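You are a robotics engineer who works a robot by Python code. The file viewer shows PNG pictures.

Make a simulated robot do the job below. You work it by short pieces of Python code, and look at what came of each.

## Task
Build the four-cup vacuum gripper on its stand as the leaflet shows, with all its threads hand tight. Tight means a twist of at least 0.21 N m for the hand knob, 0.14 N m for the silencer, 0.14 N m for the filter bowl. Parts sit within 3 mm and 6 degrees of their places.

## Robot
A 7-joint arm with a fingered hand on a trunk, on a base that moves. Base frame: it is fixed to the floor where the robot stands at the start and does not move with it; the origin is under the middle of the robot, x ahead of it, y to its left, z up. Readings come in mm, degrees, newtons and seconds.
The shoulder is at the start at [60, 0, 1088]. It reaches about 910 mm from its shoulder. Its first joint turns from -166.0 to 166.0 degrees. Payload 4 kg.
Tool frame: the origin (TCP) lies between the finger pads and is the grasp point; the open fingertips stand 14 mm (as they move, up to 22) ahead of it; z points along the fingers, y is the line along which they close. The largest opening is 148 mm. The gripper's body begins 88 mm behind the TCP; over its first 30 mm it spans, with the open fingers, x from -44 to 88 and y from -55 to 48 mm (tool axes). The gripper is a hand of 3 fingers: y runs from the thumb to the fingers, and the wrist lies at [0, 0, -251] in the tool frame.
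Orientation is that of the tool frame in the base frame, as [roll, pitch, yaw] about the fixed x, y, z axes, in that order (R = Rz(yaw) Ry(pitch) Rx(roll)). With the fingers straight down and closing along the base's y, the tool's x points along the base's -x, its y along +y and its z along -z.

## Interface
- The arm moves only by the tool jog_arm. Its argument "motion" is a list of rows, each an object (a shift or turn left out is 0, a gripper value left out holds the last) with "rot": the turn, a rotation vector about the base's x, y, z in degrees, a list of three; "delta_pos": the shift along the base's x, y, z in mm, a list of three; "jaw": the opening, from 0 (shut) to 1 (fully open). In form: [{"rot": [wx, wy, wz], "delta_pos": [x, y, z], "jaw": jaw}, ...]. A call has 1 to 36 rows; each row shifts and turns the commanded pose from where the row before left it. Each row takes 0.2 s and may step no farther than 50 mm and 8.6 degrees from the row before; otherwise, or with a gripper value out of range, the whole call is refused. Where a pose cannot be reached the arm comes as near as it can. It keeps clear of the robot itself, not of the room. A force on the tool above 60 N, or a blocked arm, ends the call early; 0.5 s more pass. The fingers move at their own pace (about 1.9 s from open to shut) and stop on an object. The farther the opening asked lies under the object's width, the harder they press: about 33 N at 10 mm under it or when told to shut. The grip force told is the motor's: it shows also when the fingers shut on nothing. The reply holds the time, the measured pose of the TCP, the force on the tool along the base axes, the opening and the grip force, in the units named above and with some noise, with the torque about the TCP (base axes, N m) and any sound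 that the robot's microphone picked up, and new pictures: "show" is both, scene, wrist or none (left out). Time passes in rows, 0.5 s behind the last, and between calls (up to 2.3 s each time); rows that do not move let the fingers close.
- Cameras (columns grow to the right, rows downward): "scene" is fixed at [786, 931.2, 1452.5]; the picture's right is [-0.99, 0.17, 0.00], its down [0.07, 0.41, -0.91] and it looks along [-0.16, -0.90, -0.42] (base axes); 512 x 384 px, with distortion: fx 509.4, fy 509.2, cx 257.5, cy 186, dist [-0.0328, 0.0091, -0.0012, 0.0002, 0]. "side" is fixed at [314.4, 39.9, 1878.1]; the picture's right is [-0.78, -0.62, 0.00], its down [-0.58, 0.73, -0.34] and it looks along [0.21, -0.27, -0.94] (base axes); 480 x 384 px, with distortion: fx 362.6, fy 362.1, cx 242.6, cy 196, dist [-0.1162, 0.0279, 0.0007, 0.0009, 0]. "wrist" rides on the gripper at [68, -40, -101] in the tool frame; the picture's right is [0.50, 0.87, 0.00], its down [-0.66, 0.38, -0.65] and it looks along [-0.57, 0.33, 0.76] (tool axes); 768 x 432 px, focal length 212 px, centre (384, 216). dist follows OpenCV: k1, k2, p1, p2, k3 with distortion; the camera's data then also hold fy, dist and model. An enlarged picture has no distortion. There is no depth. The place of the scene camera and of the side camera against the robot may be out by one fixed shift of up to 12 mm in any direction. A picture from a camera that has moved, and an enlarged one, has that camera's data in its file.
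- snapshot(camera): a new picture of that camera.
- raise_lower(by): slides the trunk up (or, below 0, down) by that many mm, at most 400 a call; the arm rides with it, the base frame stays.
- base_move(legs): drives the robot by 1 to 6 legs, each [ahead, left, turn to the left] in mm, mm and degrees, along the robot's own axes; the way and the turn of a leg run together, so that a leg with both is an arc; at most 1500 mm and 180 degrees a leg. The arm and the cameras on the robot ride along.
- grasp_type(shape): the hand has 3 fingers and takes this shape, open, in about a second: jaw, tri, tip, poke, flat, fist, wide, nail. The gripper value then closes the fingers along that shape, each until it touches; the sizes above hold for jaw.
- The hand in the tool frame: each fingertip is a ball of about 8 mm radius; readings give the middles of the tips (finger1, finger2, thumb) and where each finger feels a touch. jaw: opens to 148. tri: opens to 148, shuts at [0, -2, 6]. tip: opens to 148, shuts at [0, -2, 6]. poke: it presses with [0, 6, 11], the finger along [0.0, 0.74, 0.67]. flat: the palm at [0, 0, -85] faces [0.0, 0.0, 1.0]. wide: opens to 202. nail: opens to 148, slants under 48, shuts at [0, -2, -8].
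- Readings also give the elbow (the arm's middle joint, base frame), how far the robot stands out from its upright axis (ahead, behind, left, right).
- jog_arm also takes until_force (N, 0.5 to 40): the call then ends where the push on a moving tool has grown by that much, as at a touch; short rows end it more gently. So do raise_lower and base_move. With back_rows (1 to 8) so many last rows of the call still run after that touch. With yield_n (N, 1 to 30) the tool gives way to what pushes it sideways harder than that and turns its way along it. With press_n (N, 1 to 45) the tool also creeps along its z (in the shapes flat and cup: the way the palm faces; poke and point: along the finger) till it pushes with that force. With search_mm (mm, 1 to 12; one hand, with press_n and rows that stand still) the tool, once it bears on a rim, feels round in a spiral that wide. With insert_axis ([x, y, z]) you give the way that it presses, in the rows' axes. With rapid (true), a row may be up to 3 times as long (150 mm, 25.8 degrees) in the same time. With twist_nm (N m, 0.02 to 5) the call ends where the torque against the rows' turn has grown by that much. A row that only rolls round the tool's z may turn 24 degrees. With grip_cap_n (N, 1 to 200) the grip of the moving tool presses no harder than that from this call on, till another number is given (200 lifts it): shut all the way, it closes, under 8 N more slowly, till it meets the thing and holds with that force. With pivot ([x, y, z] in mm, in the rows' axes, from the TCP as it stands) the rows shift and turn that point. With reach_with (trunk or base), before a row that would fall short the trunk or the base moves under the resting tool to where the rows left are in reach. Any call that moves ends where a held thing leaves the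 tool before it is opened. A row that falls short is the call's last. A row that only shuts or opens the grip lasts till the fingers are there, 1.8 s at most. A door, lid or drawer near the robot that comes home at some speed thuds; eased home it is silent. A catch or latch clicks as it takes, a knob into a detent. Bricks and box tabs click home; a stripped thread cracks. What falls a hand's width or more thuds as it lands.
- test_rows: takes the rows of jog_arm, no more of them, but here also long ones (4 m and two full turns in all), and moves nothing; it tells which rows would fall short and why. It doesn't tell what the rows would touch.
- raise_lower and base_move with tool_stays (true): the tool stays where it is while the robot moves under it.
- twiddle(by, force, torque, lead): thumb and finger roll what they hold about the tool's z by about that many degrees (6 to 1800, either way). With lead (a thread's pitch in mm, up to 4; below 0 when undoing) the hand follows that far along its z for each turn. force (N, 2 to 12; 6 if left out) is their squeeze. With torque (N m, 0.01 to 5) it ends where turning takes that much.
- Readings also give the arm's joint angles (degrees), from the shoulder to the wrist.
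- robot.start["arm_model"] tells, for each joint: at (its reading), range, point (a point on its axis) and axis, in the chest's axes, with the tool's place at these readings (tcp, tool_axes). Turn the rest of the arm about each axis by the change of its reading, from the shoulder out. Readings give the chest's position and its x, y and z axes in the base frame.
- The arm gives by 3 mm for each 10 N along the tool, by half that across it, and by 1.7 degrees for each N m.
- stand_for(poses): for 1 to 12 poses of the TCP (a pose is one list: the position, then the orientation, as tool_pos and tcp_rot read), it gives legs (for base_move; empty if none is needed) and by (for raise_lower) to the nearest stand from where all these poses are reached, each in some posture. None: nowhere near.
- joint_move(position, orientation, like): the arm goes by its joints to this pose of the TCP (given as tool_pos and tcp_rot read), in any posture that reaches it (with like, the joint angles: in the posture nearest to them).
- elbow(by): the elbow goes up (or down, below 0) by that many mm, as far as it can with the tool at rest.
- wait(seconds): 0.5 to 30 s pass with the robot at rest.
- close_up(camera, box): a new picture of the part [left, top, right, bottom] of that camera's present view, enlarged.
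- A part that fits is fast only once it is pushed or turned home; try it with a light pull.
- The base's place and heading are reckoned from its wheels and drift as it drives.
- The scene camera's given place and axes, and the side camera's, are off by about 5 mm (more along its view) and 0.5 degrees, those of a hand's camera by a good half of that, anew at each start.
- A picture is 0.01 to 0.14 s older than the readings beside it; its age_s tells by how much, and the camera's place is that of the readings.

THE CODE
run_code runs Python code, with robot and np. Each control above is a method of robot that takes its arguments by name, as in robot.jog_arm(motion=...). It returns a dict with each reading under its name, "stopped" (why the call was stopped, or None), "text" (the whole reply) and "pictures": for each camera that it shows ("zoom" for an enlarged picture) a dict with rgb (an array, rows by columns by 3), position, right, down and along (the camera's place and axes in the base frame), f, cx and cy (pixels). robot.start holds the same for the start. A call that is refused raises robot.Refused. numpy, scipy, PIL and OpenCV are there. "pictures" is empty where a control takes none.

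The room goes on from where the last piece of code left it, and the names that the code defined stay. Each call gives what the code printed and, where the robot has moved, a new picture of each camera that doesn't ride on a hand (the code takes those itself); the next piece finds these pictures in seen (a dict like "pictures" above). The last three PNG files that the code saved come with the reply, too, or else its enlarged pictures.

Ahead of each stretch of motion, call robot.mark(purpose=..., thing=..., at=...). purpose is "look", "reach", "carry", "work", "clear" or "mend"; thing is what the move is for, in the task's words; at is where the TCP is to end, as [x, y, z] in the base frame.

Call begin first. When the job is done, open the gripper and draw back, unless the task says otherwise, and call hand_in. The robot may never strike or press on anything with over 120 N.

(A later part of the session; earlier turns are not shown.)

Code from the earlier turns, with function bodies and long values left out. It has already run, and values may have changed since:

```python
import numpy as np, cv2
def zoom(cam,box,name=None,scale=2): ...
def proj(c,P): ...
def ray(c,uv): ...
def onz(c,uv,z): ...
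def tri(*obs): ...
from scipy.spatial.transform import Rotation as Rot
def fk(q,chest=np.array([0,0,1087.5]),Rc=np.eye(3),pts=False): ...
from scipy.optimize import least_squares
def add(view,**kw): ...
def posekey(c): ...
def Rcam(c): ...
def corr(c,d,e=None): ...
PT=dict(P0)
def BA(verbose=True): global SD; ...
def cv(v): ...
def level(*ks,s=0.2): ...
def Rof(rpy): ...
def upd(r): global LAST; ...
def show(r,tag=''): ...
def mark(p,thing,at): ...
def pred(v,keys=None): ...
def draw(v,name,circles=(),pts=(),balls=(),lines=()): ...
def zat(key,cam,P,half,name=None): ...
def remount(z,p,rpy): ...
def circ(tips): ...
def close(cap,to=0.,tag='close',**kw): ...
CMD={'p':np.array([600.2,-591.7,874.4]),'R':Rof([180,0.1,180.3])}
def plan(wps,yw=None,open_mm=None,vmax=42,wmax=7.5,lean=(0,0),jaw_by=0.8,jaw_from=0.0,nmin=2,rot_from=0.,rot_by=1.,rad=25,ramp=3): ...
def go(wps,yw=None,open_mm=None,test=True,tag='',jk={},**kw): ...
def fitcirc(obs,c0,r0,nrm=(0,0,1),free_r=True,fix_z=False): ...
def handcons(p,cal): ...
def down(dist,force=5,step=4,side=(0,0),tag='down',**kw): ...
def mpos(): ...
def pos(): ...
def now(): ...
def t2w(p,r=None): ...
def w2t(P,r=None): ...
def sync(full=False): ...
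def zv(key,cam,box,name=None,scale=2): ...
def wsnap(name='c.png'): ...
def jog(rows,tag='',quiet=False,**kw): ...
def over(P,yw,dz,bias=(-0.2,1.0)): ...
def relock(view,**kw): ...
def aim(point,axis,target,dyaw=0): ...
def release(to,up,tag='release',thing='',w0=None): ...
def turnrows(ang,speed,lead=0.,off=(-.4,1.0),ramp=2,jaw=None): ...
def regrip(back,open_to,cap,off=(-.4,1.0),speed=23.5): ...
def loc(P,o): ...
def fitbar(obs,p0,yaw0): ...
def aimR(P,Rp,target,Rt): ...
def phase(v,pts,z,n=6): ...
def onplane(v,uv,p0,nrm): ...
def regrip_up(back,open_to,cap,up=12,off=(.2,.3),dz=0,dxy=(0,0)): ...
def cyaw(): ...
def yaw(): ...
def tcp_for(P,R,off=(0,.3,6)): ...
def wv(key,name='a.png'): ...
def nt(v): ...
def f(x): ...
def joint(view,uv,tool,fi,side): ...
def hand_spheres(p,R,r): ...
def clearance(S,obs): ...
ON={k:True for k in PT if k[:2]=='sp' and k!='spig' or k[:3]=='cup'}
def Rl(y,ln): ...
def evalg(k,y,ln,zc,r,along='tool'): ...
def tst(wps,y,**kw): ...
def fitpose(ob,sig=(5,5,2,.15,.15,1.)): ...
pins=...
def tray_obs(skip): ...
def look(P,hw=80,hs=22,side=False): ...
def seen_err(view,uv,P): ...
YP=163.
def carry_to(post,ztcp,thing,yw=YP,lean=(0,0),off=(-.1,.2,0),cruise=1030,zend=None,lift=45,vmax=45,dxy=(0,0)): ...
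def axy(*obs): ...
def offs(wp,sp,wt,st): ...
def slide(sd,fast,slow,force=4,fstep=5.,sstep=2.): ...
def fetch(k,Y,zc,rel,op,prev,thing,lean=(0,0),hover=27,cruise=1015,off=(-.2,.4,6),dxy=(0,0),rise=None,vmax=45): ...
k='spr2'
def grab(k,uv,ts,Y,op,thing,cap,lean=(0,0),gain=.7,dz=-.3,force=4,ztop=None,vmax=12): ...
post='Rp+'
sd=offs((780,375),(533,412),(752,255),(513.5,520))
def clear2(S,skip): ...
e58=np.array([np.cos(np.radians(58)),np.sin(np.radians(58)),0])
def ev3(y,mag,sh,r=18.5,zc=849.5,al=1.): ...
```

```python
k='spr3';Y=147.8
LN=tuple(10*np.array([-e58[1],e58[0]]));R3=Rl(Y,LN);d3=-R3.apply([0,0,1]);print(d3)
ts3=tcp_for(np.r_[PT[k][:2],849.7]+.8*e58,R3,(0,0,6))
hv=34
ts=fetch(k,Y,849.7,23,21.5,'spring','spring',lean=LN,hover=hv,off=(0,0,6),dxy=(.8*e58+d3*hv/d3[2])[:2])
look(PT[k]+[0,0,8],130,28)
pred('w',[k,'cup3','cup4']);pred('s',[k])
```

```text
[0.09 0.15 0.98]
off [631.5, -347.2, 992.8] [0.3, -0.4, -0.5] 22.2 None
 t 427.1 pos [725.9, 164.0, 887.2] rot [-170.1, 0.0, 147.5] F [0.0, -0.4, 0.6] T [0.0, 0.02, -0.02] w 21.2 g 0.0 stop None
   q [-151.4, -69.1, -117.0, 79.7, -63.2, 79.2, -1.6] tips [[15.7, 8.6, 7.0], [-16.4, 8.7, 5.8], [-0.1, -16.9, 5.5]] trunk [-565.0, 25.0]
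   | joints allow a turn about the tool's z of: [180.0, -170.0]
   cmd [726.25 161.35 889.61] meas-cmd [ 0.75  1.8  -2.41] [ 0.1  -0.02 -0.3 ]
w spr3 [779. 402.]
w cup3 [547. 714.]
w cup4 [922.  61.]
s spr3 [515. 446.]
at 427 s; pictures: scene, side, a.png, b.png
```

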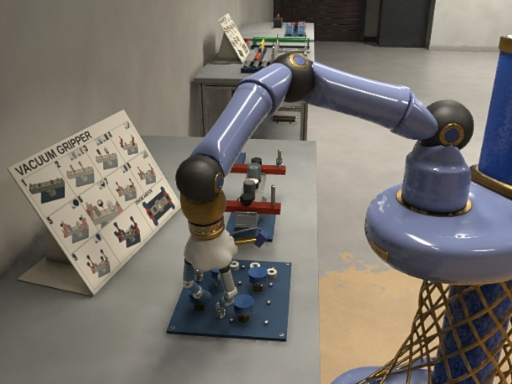

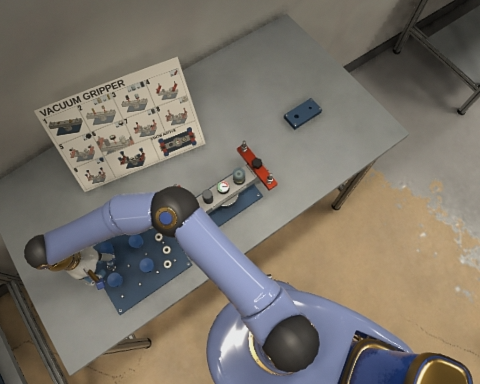

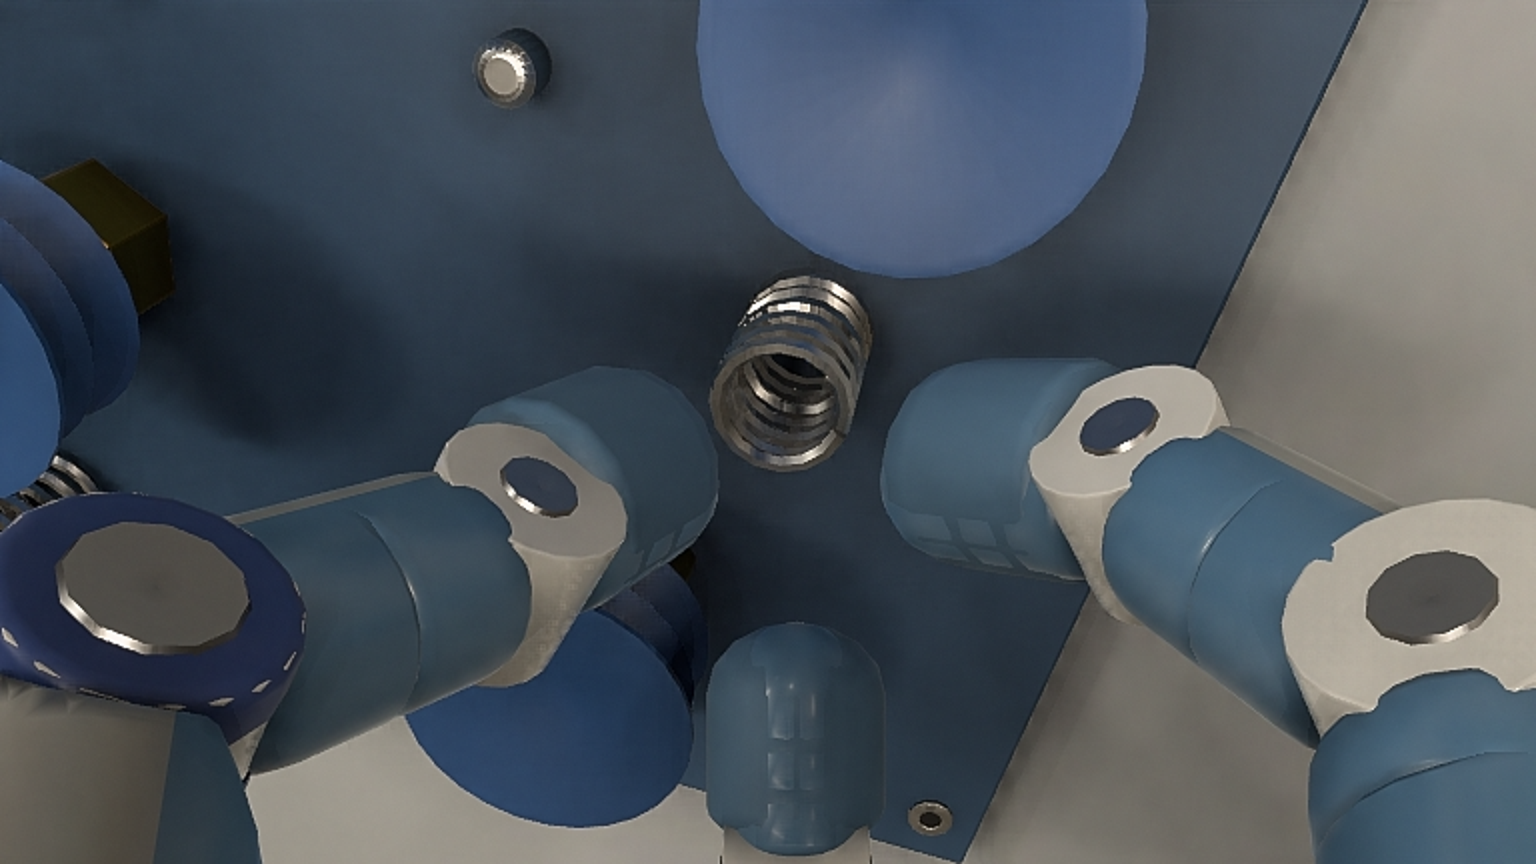

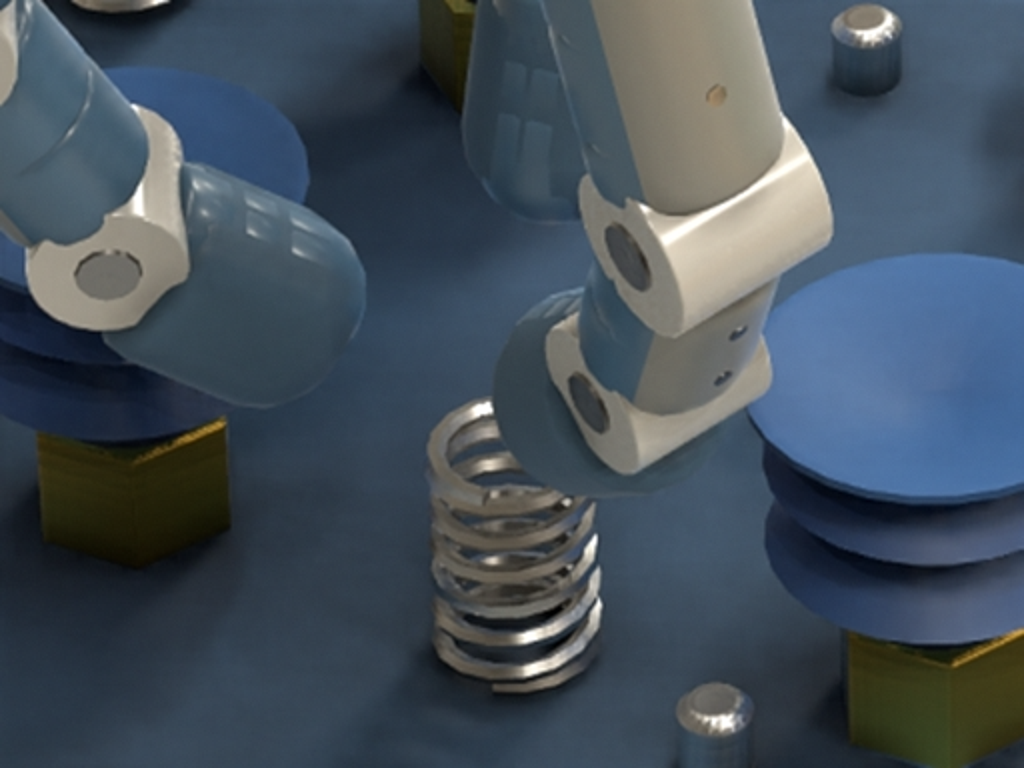

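```python
x,cm=fitpose([('w','spr3',(781,405)),('w',pins[6],(501,74)),('w','tr_s3',(930,819))],sig=(2,2,2,.1,.1,.15))
print(pos(),pos()+x[:3],CMD['p'],ts3+d3*hv/d3[2])
c=cm('w')
for kk,pts in [('cup4',[(698,50),(715,155),(790,240),(905,278),(1020,252),(1108,175),(1147,50)]),('cup3',[(406,715),(440,772),(510,815),(580,827),(650,808),(691,745),(680,690)])]:
    P=np.array([onz(c,uv,871.5) for uv in pts]);s=least_squares(lambda q:np.linalg.norm(P[:,:2]-q[:2],axis=1)-q[2],[*PT[kk][:2],20]);print(kk,s.x,s.x[:2]-PT[kk][:2])
print(onz(cv('s'),(714,699),837.8))
```

```text
true-minus-believed [ 0.02 -0.4  -0.51 -0.01  0.02  0.15] res [ 0.06 -0.12 -0.17  0.16  0.12 -0.05]
[726.48 161.89 887.2 ] [726.49 161.49 886.69] [726.25 161.35 889.61] [726.25 161.35 889.61]
cup4 [680.35 170.96  20.18] [-0.13 -1.13]
cup3 [760.81 123.99  19.91] [ 0.51 -0.74]
[704.51 176.76 837.8 ]
at 427 s; pictures: none, as the robot has not moved
```

```python
tp=ts3+[-.2,-.1,2.0]
mark('reach','spring',tp)
r=go([tp],Y,None,lean=LN,vmax=8,jk=dict(until_force=3))
if not r['stopped']:
    r=jog([{'jaw':0.}]*3,grip_cap_n=8);print(circ(r['fingertips']))
look(PT[k]-[0,0,3],130,28)
pred('w',[k,'cup3','cup4']);pred('s',[k,'cup4','cup3'])
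```

```text
t 429.2 pos [721.5, 157.1, 854.7] rot [-170.0, -0.1, 147.6] F [0.5, 1.0, 0.8] T [0.02, -0.03, 0.0] w 21.2 g 0.1 stop None
   q [-150.8, -71.4, -118.8, 81.7, -65.4, 76.0, -0.4] tips [[15.7, 8.6, 7.0], [-16.4, 8.7, 5.8], [-0.1, -16.9, 5.5]] trunk [-565.0, 25.0]
   | joints allow a turn about the tool's z of: [180.0, -170.0]
   cmd [722.88 156.16 857.61] meas-cmd [-0.28  0.09 -2.91] [ 0.07  0.11 -0.2 ]
 t 430.6 pos [721.6, 157.1, 854.7] rot [-170.0, -0.1, 147.6] F [-0.5, 0.5, 0.2] T [0.04, 0.0, 0.01] w 14.5 g 8.2 stop None
   q [-150.8, -71.4, -118.8, 81.7, -65.4, 76.0, -0.4] tips [[11.8, 6.8, 5.1], [-13.1, 8.4, 5.3], [0.0, -12.5, 4.8]] trunk [-565.0, 25.0]
   | mean force: [0.15, 0.01, 0.06]
   | touch: [[6.2, 5.1, 5.8], [-8.9, 5.8, 5.8], [-1.3, -7.5, 5.0]]
   | joints allow a turn about the tool's z of: [180.0, -170.0]
   cmd [722.88 156.16 857.61] meas-cmd [-0.18  0.09 -2.91] [ 0.07  0.11 -0.2 ]
(array([-1.05,  1.4 ]), np.float64(13.937801063347116))
w spr3 [763. 447.]
w cup3 [493. 794.]
w cup4 [949.  90.]
s spr3 [512. 360.]
s cup4 [933. 291.]
s cup3 [114.  95.]
at 431 s; pictures: scene, side, a.png, b.png
```

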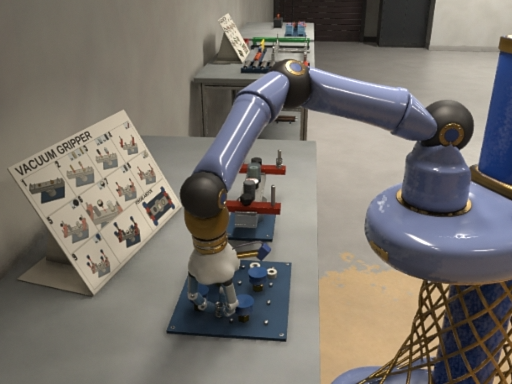

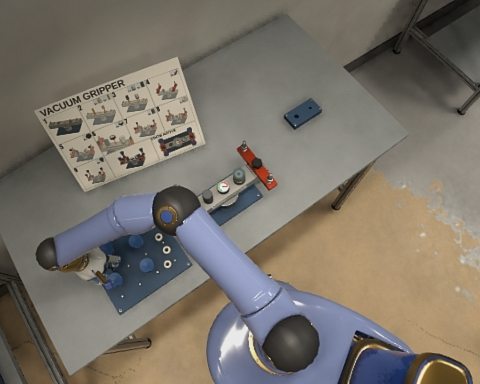

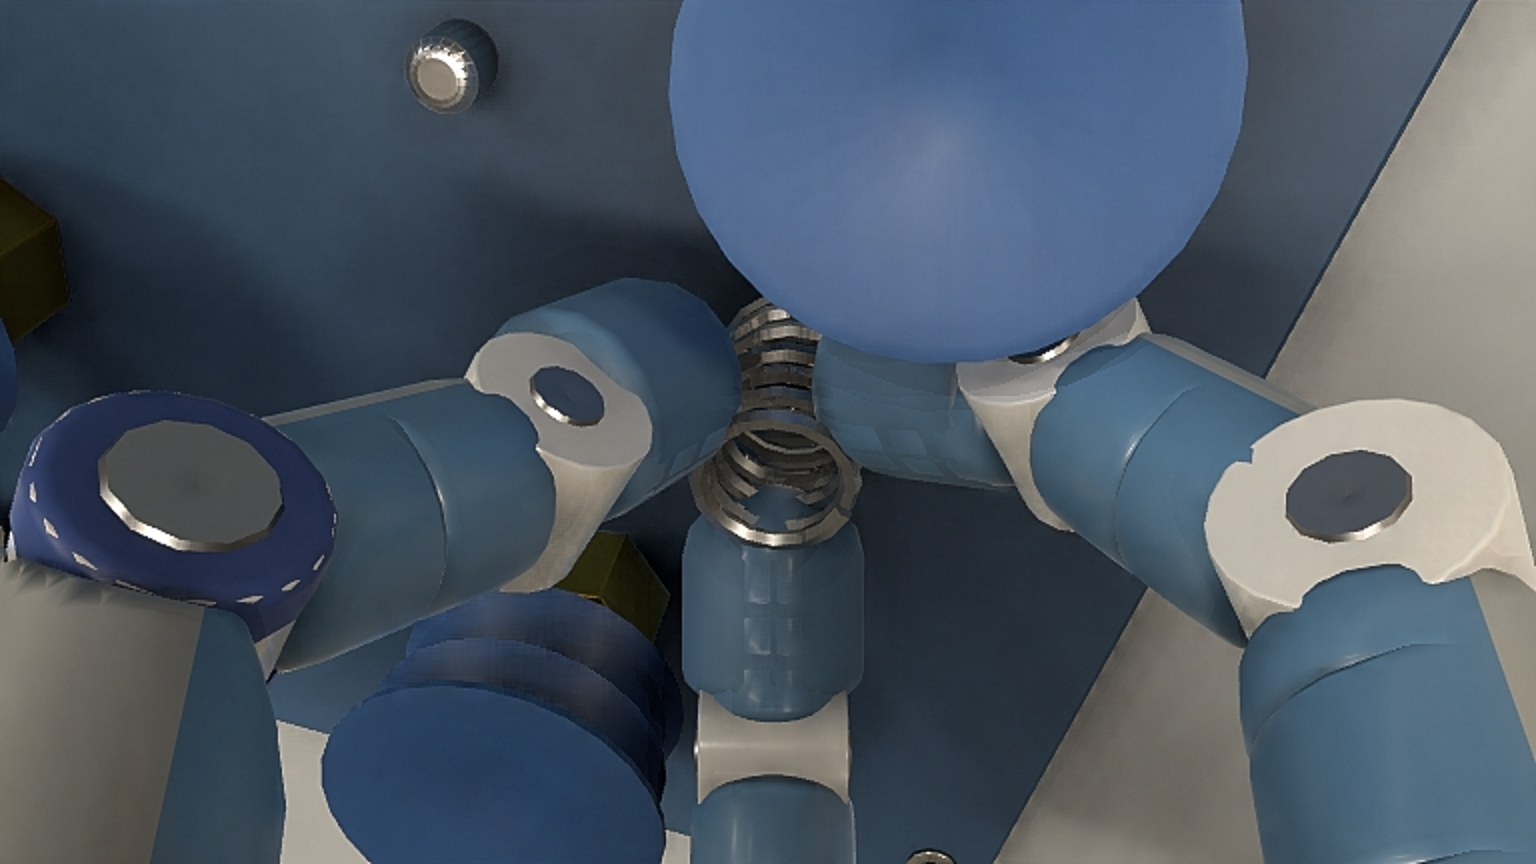

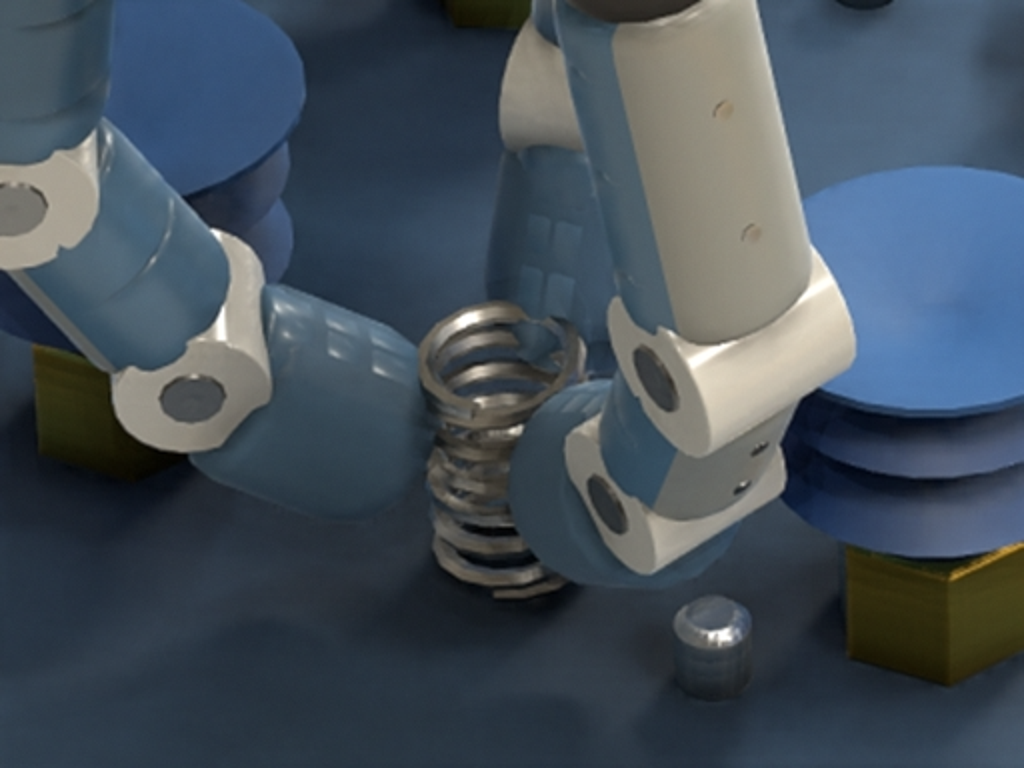

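```python
ON[k]=False
post='Lp+';P=PT[post];R=Rl(YP,(0,0));tp=np.r_[P[:2],1012.5]-R.apply([-.6,1.0,0])
mark('carry','spring',np.r_[tp[:2],954])
p0=CMD['p'].copy()
r=go([p0+d3*85,[715,40,1030],np.r_[tp[:2],1030],tp],YP,None,lean=(0,0),vmax=42,rad=40,rot_from=.18,rot_by=.85,ramp=4)
print(circ(r['fingertips']))
look(PT[post]+[0,0,14],70,20)
pred('w',[post]);pred('s',[post])
```

```text
t 433.8 pos [689.3, -125.6, 1010.5] rot [-180.0, 0.2, 163.0] F [0.7, 0.3, -0.8] T [-0.03, 0.01, 0.01] w 14.2 g 7.9 stop None
   q [-100.2, -58.5, -98.3, 96.3, -59.1, 79.5, -46.8] tips [[11.8, 6.8, 5.1], [-13.1, 8.4, 5.3], [0.0, -12.5, 4.8]] trunk [-565.0, 25.0]
   | touch: [[5.9, 5.8, 5.8], [-8.8, 4.7, 6.2], [-1.6, -8.1, 4.5]]
   | joints allow a turn about the tool's z of: [240.0, -130.0]
   cmd [ 690.09 -126.35 1012.5 ] meas-cmd [ 0.31 -0.1  -2.  ] [-0.06 -0.19  0.  ]
(array([-1.05,  1.4 ]), np.float64(13.937801063347116))
w Lp+ [767. 312.]
s Lp+ [515. 528.]
at 434 s; pictures: scene, side, a.png, b.png
```

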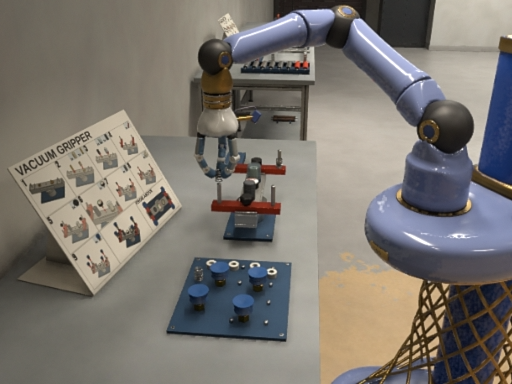

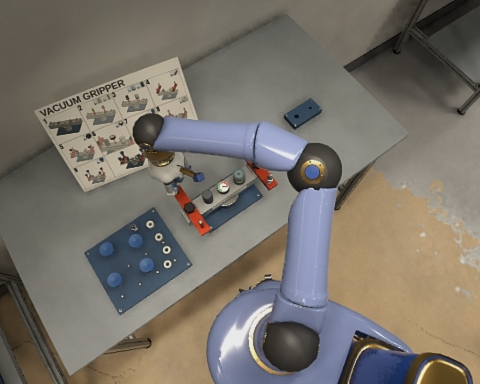

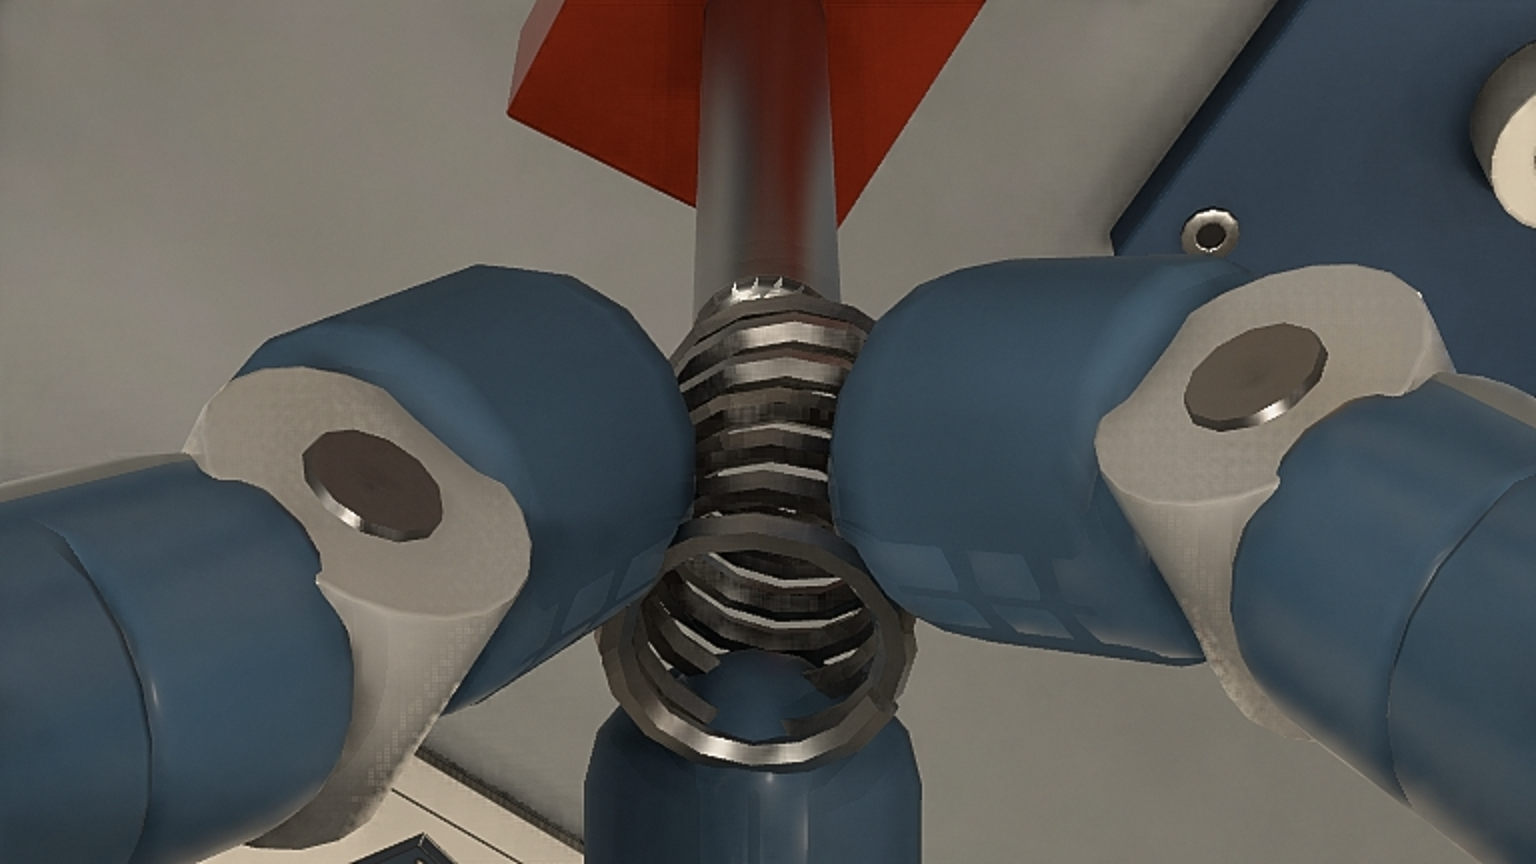

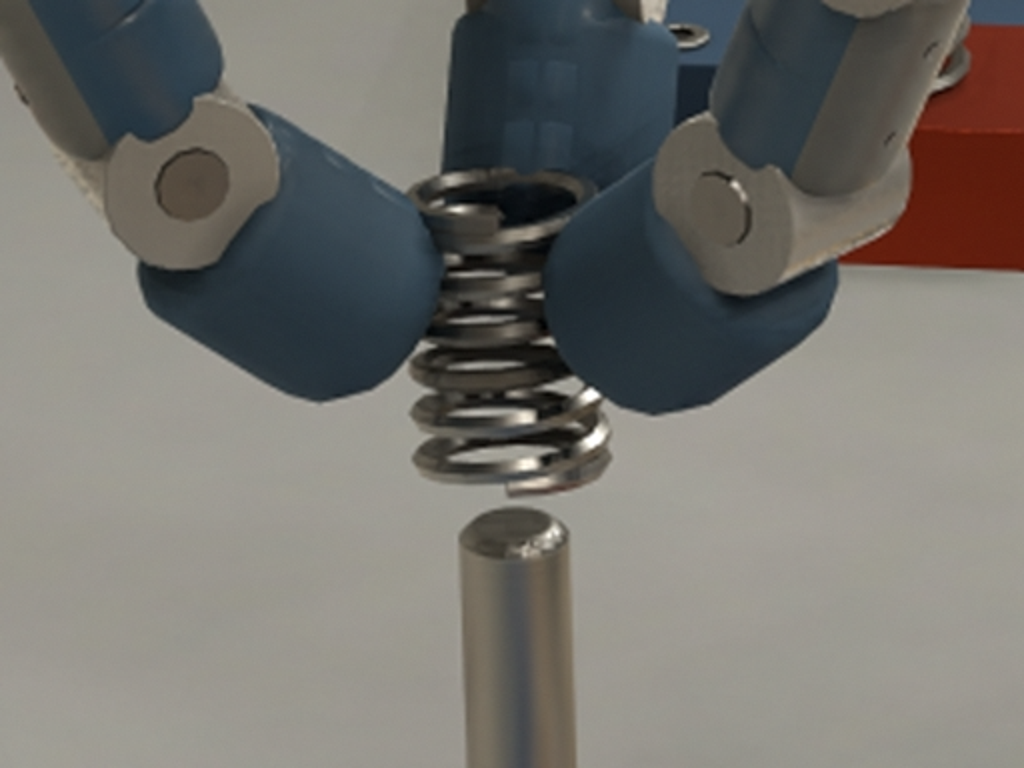

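```python
top=axy(('w',(757,652)),('s',(503,205)));bot=axy(('w',(783,400)),('s',(512,455)));tg_=axy(('w',(766.5,270)),('s',(514.5,540)))
print(top,bot,tg_,CMD['p'])
def place_rows(top,bot,h,tgt,zmid,fast,slow,gain=.85,fstep=5.,sstep=2.):
    ax=np.r_[top-bot,h];ax/=np.linalg.norm(ax);rv=np.cross(ax,[0,0,1.]);dR=Rot.from_rotvec(rv)
    v=np.r_[(top+bot)/2,zmid]-pos();mid2=pos()+dR.apply(v)
    sd=gain*(tgt-(top+bot)/2)-(mid2[:2]-(top+bot)/2)
    print('tilt',np.round(np.degrees(rv),1),'shift',np.round(sd,2))
    rv=np.degrees(rv)
    n=max(1,int(np.ceil((fast-2)/fstep)));m=int(np.ceil(slow/sstep))
    return [{'delta_pos':[float(sd[0]/2),float(sd[1]/2),-1.],'rot':[float(x) for x in rv/2]}]*2+[{'delta_pos':[0,0,-(fast-2)/n]} for i in range(n)]+[{'delta_pos':[0,0,-slow/m]} for i in range(m)]
r=jog(place_rows(top,bot,23,tg_,999,50,11),until_force=4)
look(np.r_[PT[post][:2],950],90,22)
```

```text
[ 691.   -126.32] [ 691.12 -124.55] [ 691.07 -125.55] [ 690.09 -126.35 1012.5 ]
tilt [-4.4  0.3  0. ] shift [0.07 0.89]
 t 438.1 pos [688.0, -123.7, 953.6] rot [-175.8, 1.2, 163.1] F [0.2, 0.7, 1.8] T [0.01, -0.02, -0.02] w 14.5 g 8.2 stop stopped in row 18: the force on the tool changed by as much as was asked; the commanded pose now lies on the row's line, as far along as the tool got
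   q [-103.7, -60.5, -104.8, 100.3, -65.9, 74.4, -41.5] tips [[10.7, 7.2, 6.3], [-13.1, 8.4, 5.3], [0.0, -12.5, 4.8]] trunk [-564.0, 26.0]
   | touch: [[5.8, 5.9, 6.3], [-9.4, 5.1, 5.3], [-1.8, -7.1, 5.1]]
   | joints allow a turn about the tool's z of: [230.0, -130.0]
   | stopped in row 18: the force on the tool changed by as much as was asked; the commanded pose now lies on the row's line, as far along as the tool got
   cmd [ 690.16 -125.46  953.6 ] meas-cmd [-1.06  0.91  0.  ] [ 0.01 -0.22  0.06]
at 438 s; pictures: scene, side, a.png, b.png
```

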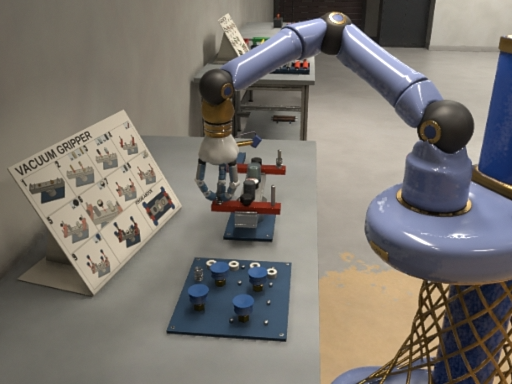

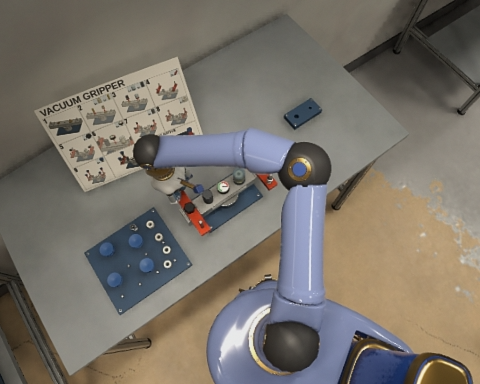

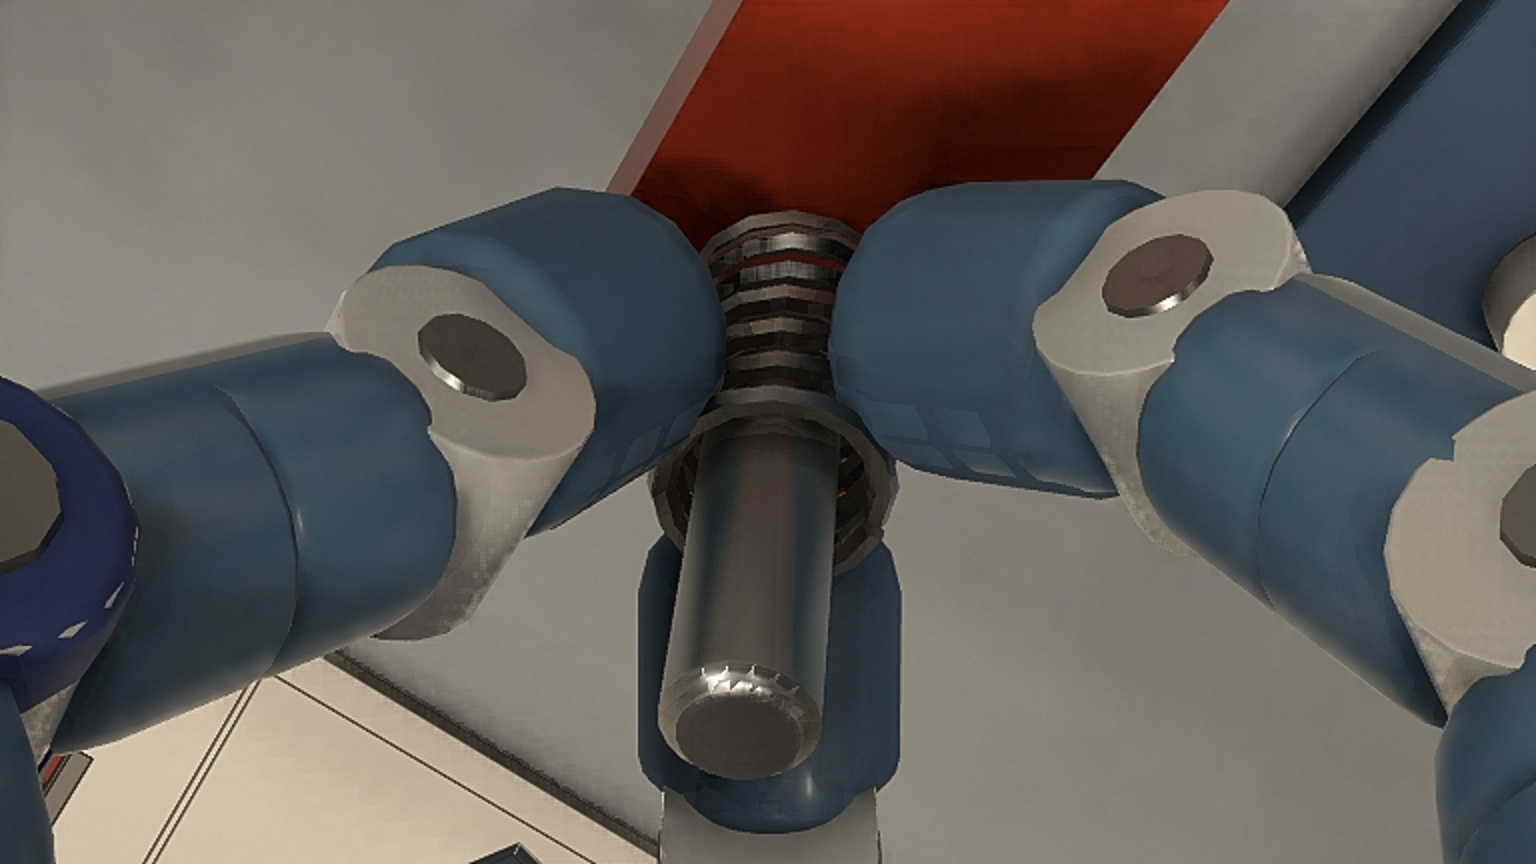

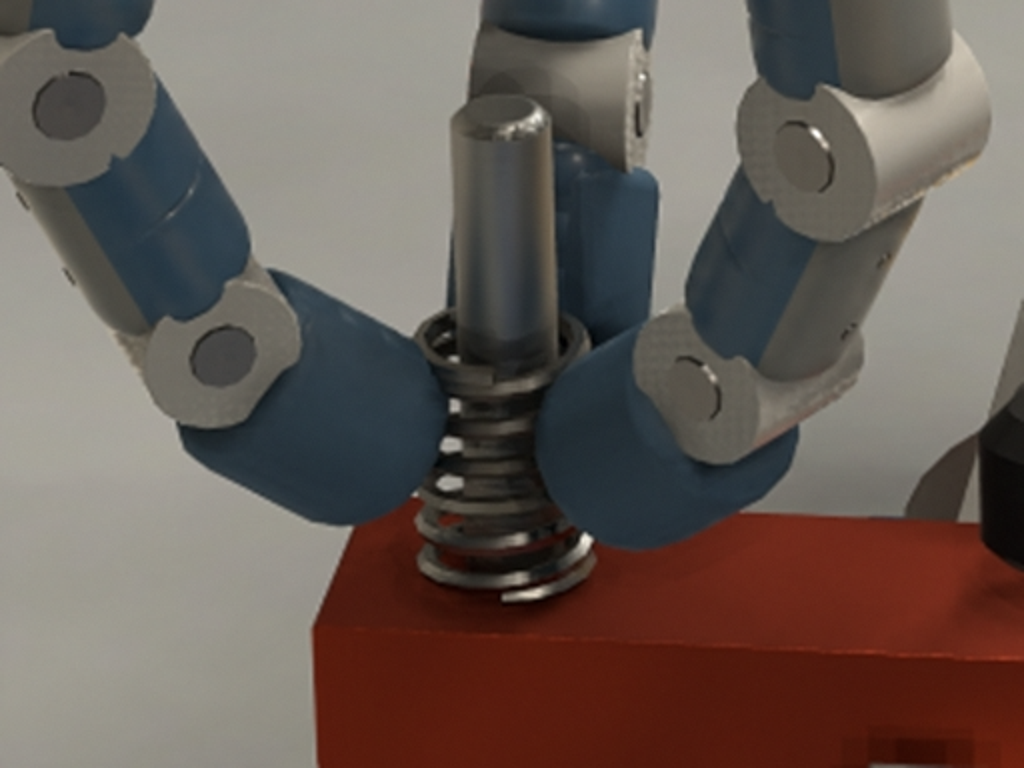

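```python
k='spr1';Y=124.
ts=fetch(k,Y,849,24,24,'spring','spring',hover=28,cruise=1008)
look(PT[k]+[0,0,5],110,25)
pred('w',[k,'cup1','sp1']);pred('s',[k])
```

```text
off [689.2, -125.2, 995.1] [0.1, 0.8, -0.3] 25.5 None
 t 442.5 pos [751.1, 28.8, 883.4] rot [-179.9, -0.3, 124.1] F [0.4, 0.4, -0.7] T [0.02, -0.01, 0.0] w 25.3 g 0.0 stop None
   q [-129.8, -66.0, -117.2, 88.7, -62.7, 66.0, 7.4] tips [[17.0, 9.7, 5.9], [-17.2, 9.5, 4.1], [-0.2, -19.8, 5.4]] trunk [-564.0, 26.0]
   | joints allow a turn about the tool's z of: [180.0, -180.0]
   cmd [753.16  27.84 883.  ] meas-cmd [-0.96  0.11  0.4 ] [0.19 0.25 0.1 ]
w spr1 [768. 405.]
w sp1 [296. 257.]
s spr1 [514. 426.]
at 443 s; pictures: scene, side, a.png, b.png
```

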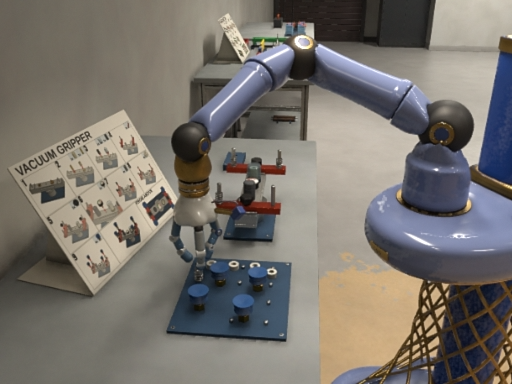

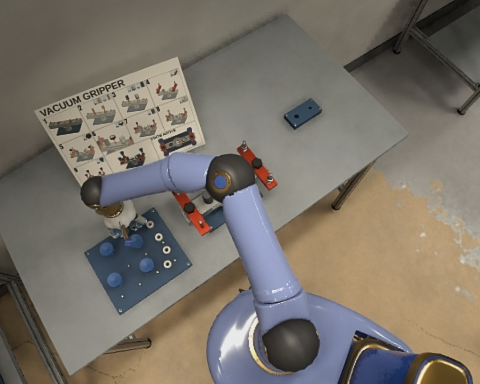

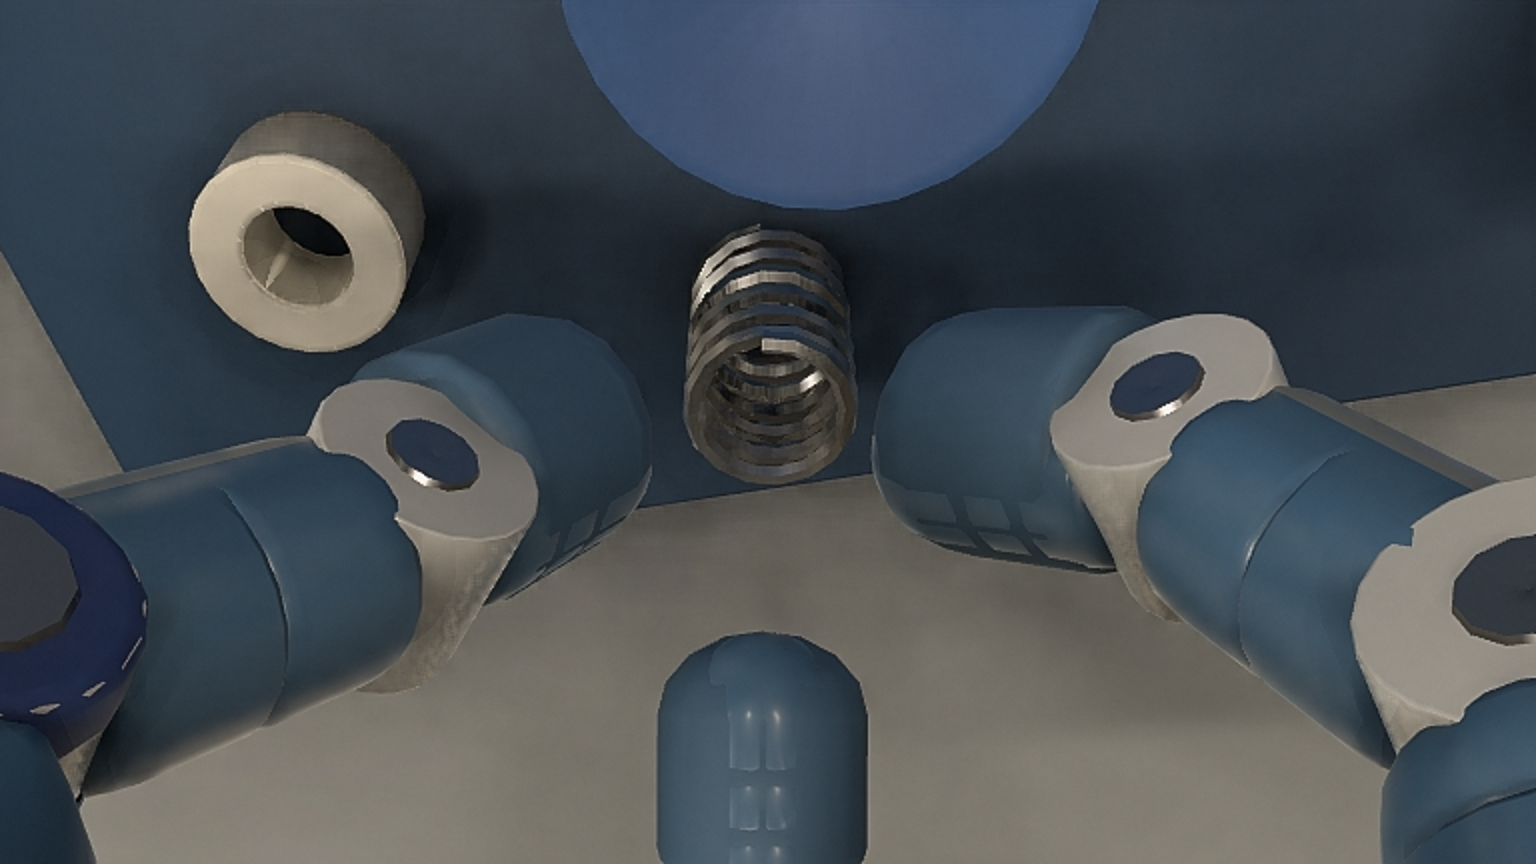

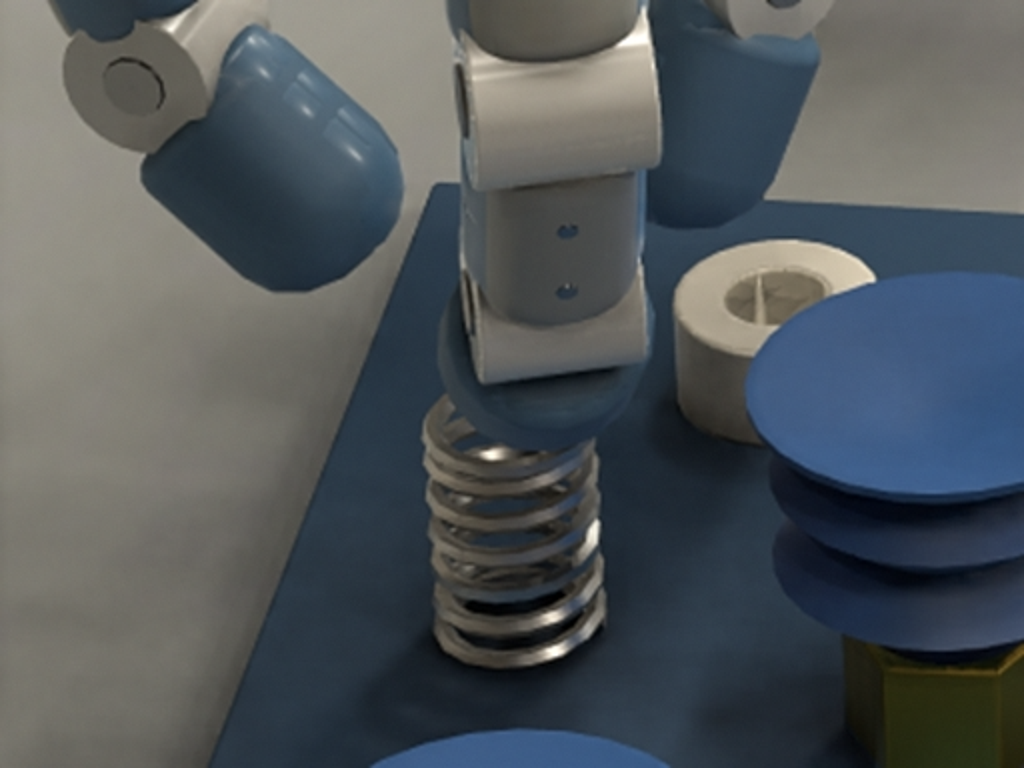

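```python
r=grab(k,(770,411),ts,Y,24,'spring',8,dz=0)
if not r['stopped'] and 11<r['width']<17:
    ON[k]=False;post='Lp-'
    r=carry_to(post,1011.5,'spring',zend=954,lift=55,cruise=1028)
    look(PT[post]+[0,0,14],70,20)
    pred('w',[post]);pred('s',[post])
```

```text
seen-map [ 0.73 -0.09  0.  ]
 t 444.1 pos [751.4, 29.6, 855.2] rot [-179.9, -0.2, 124.1] F [0.2, 0.6, -0.4] T [-0.04, -0.02, 0.01] w 25.3 g 0.1 stop None
   q [-130.6, -68.4, -119.2, 88.7, -64.9, 63.6, 8.3] tips [[17.0, 9.7, 5.9], [-17.2, 9.5, 4.1], [-0.2, -19.8, 5.4]] trunk [-564.0, 26.0]
   | joints allow a turn about the tool's z of: [180.0, -180.0]
   cmd [753.87  27.75 855.  ] meas-cmd [-1.37  1.    0.2 ] [0.11 0.19 0.1 ]
 t 445.8 pos [751.4, 29.7, 855.2] rot [-179.9, -0.2, 124.1] F [0.4, -0.1, -0.3] T [-0.04, -0.01, 0.03] w 15.2 g 8.1 stop None
   q [-130.6, -68.4, -119.2, 88.7, -64.9, 63.6, 8.3] tips [[11.8, 7.3, 6.1], [-13.3, 6.9, 5.0], [-0.2, -13.4, 3.8]] trunk [-564.0, 26.0]
   | mean force: [-0.02, -0.11, 0.38]
   | touch: [[6.5, 3.8, 4.8], [-6.7, 5.3, 4.7], [0.9, -7.6, 5.8]]
   | joints allow a turn about the tool's z of: [180.0, -180.0]
   cmd [753.87  27.75 855.  ] meas-cmd [-1.37  1.1   0.2 ] [0.11 0.19 0.1 ]
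(array([-0.65,  0.69]), np.float64(14.094979113397294))
 t 448.5 pos [570.4, -90.7, 1010.4] rot [-179.7, -0.1, 162.9] F [0.4, 0.5, -0.1] T [-0.02, -0.01, 0.01] w 15.6 g 7.7 stop None
   q [-82.5, -53.3, -86.1, 123.0, -56.4, 74.1, -36.2] tips [[11.8, 7.3, 6.1], [-13.3, 6.9, 5.0], [-0.2, -13.4, 3.8]] trunk [-564.0, 26.0]
   | touch: [[7.2, 4.4, 5.3], [-7.3, 5.9, 5.6], [1.5, -8.2, 4.8]]
   | joints allow a turn about the tool's z of: [250.0, -150.0]
   cmd [ 571.77  -92.15 1011.5 ] meas-cmd [-0.27  0.6  -1.1 ] [-0.26  0.18 -0.1 ]
w Lp- [768. 312.]
s Lp- [509. 529.]
at 449 s; pictures: scene, side, a.png, b.png
```

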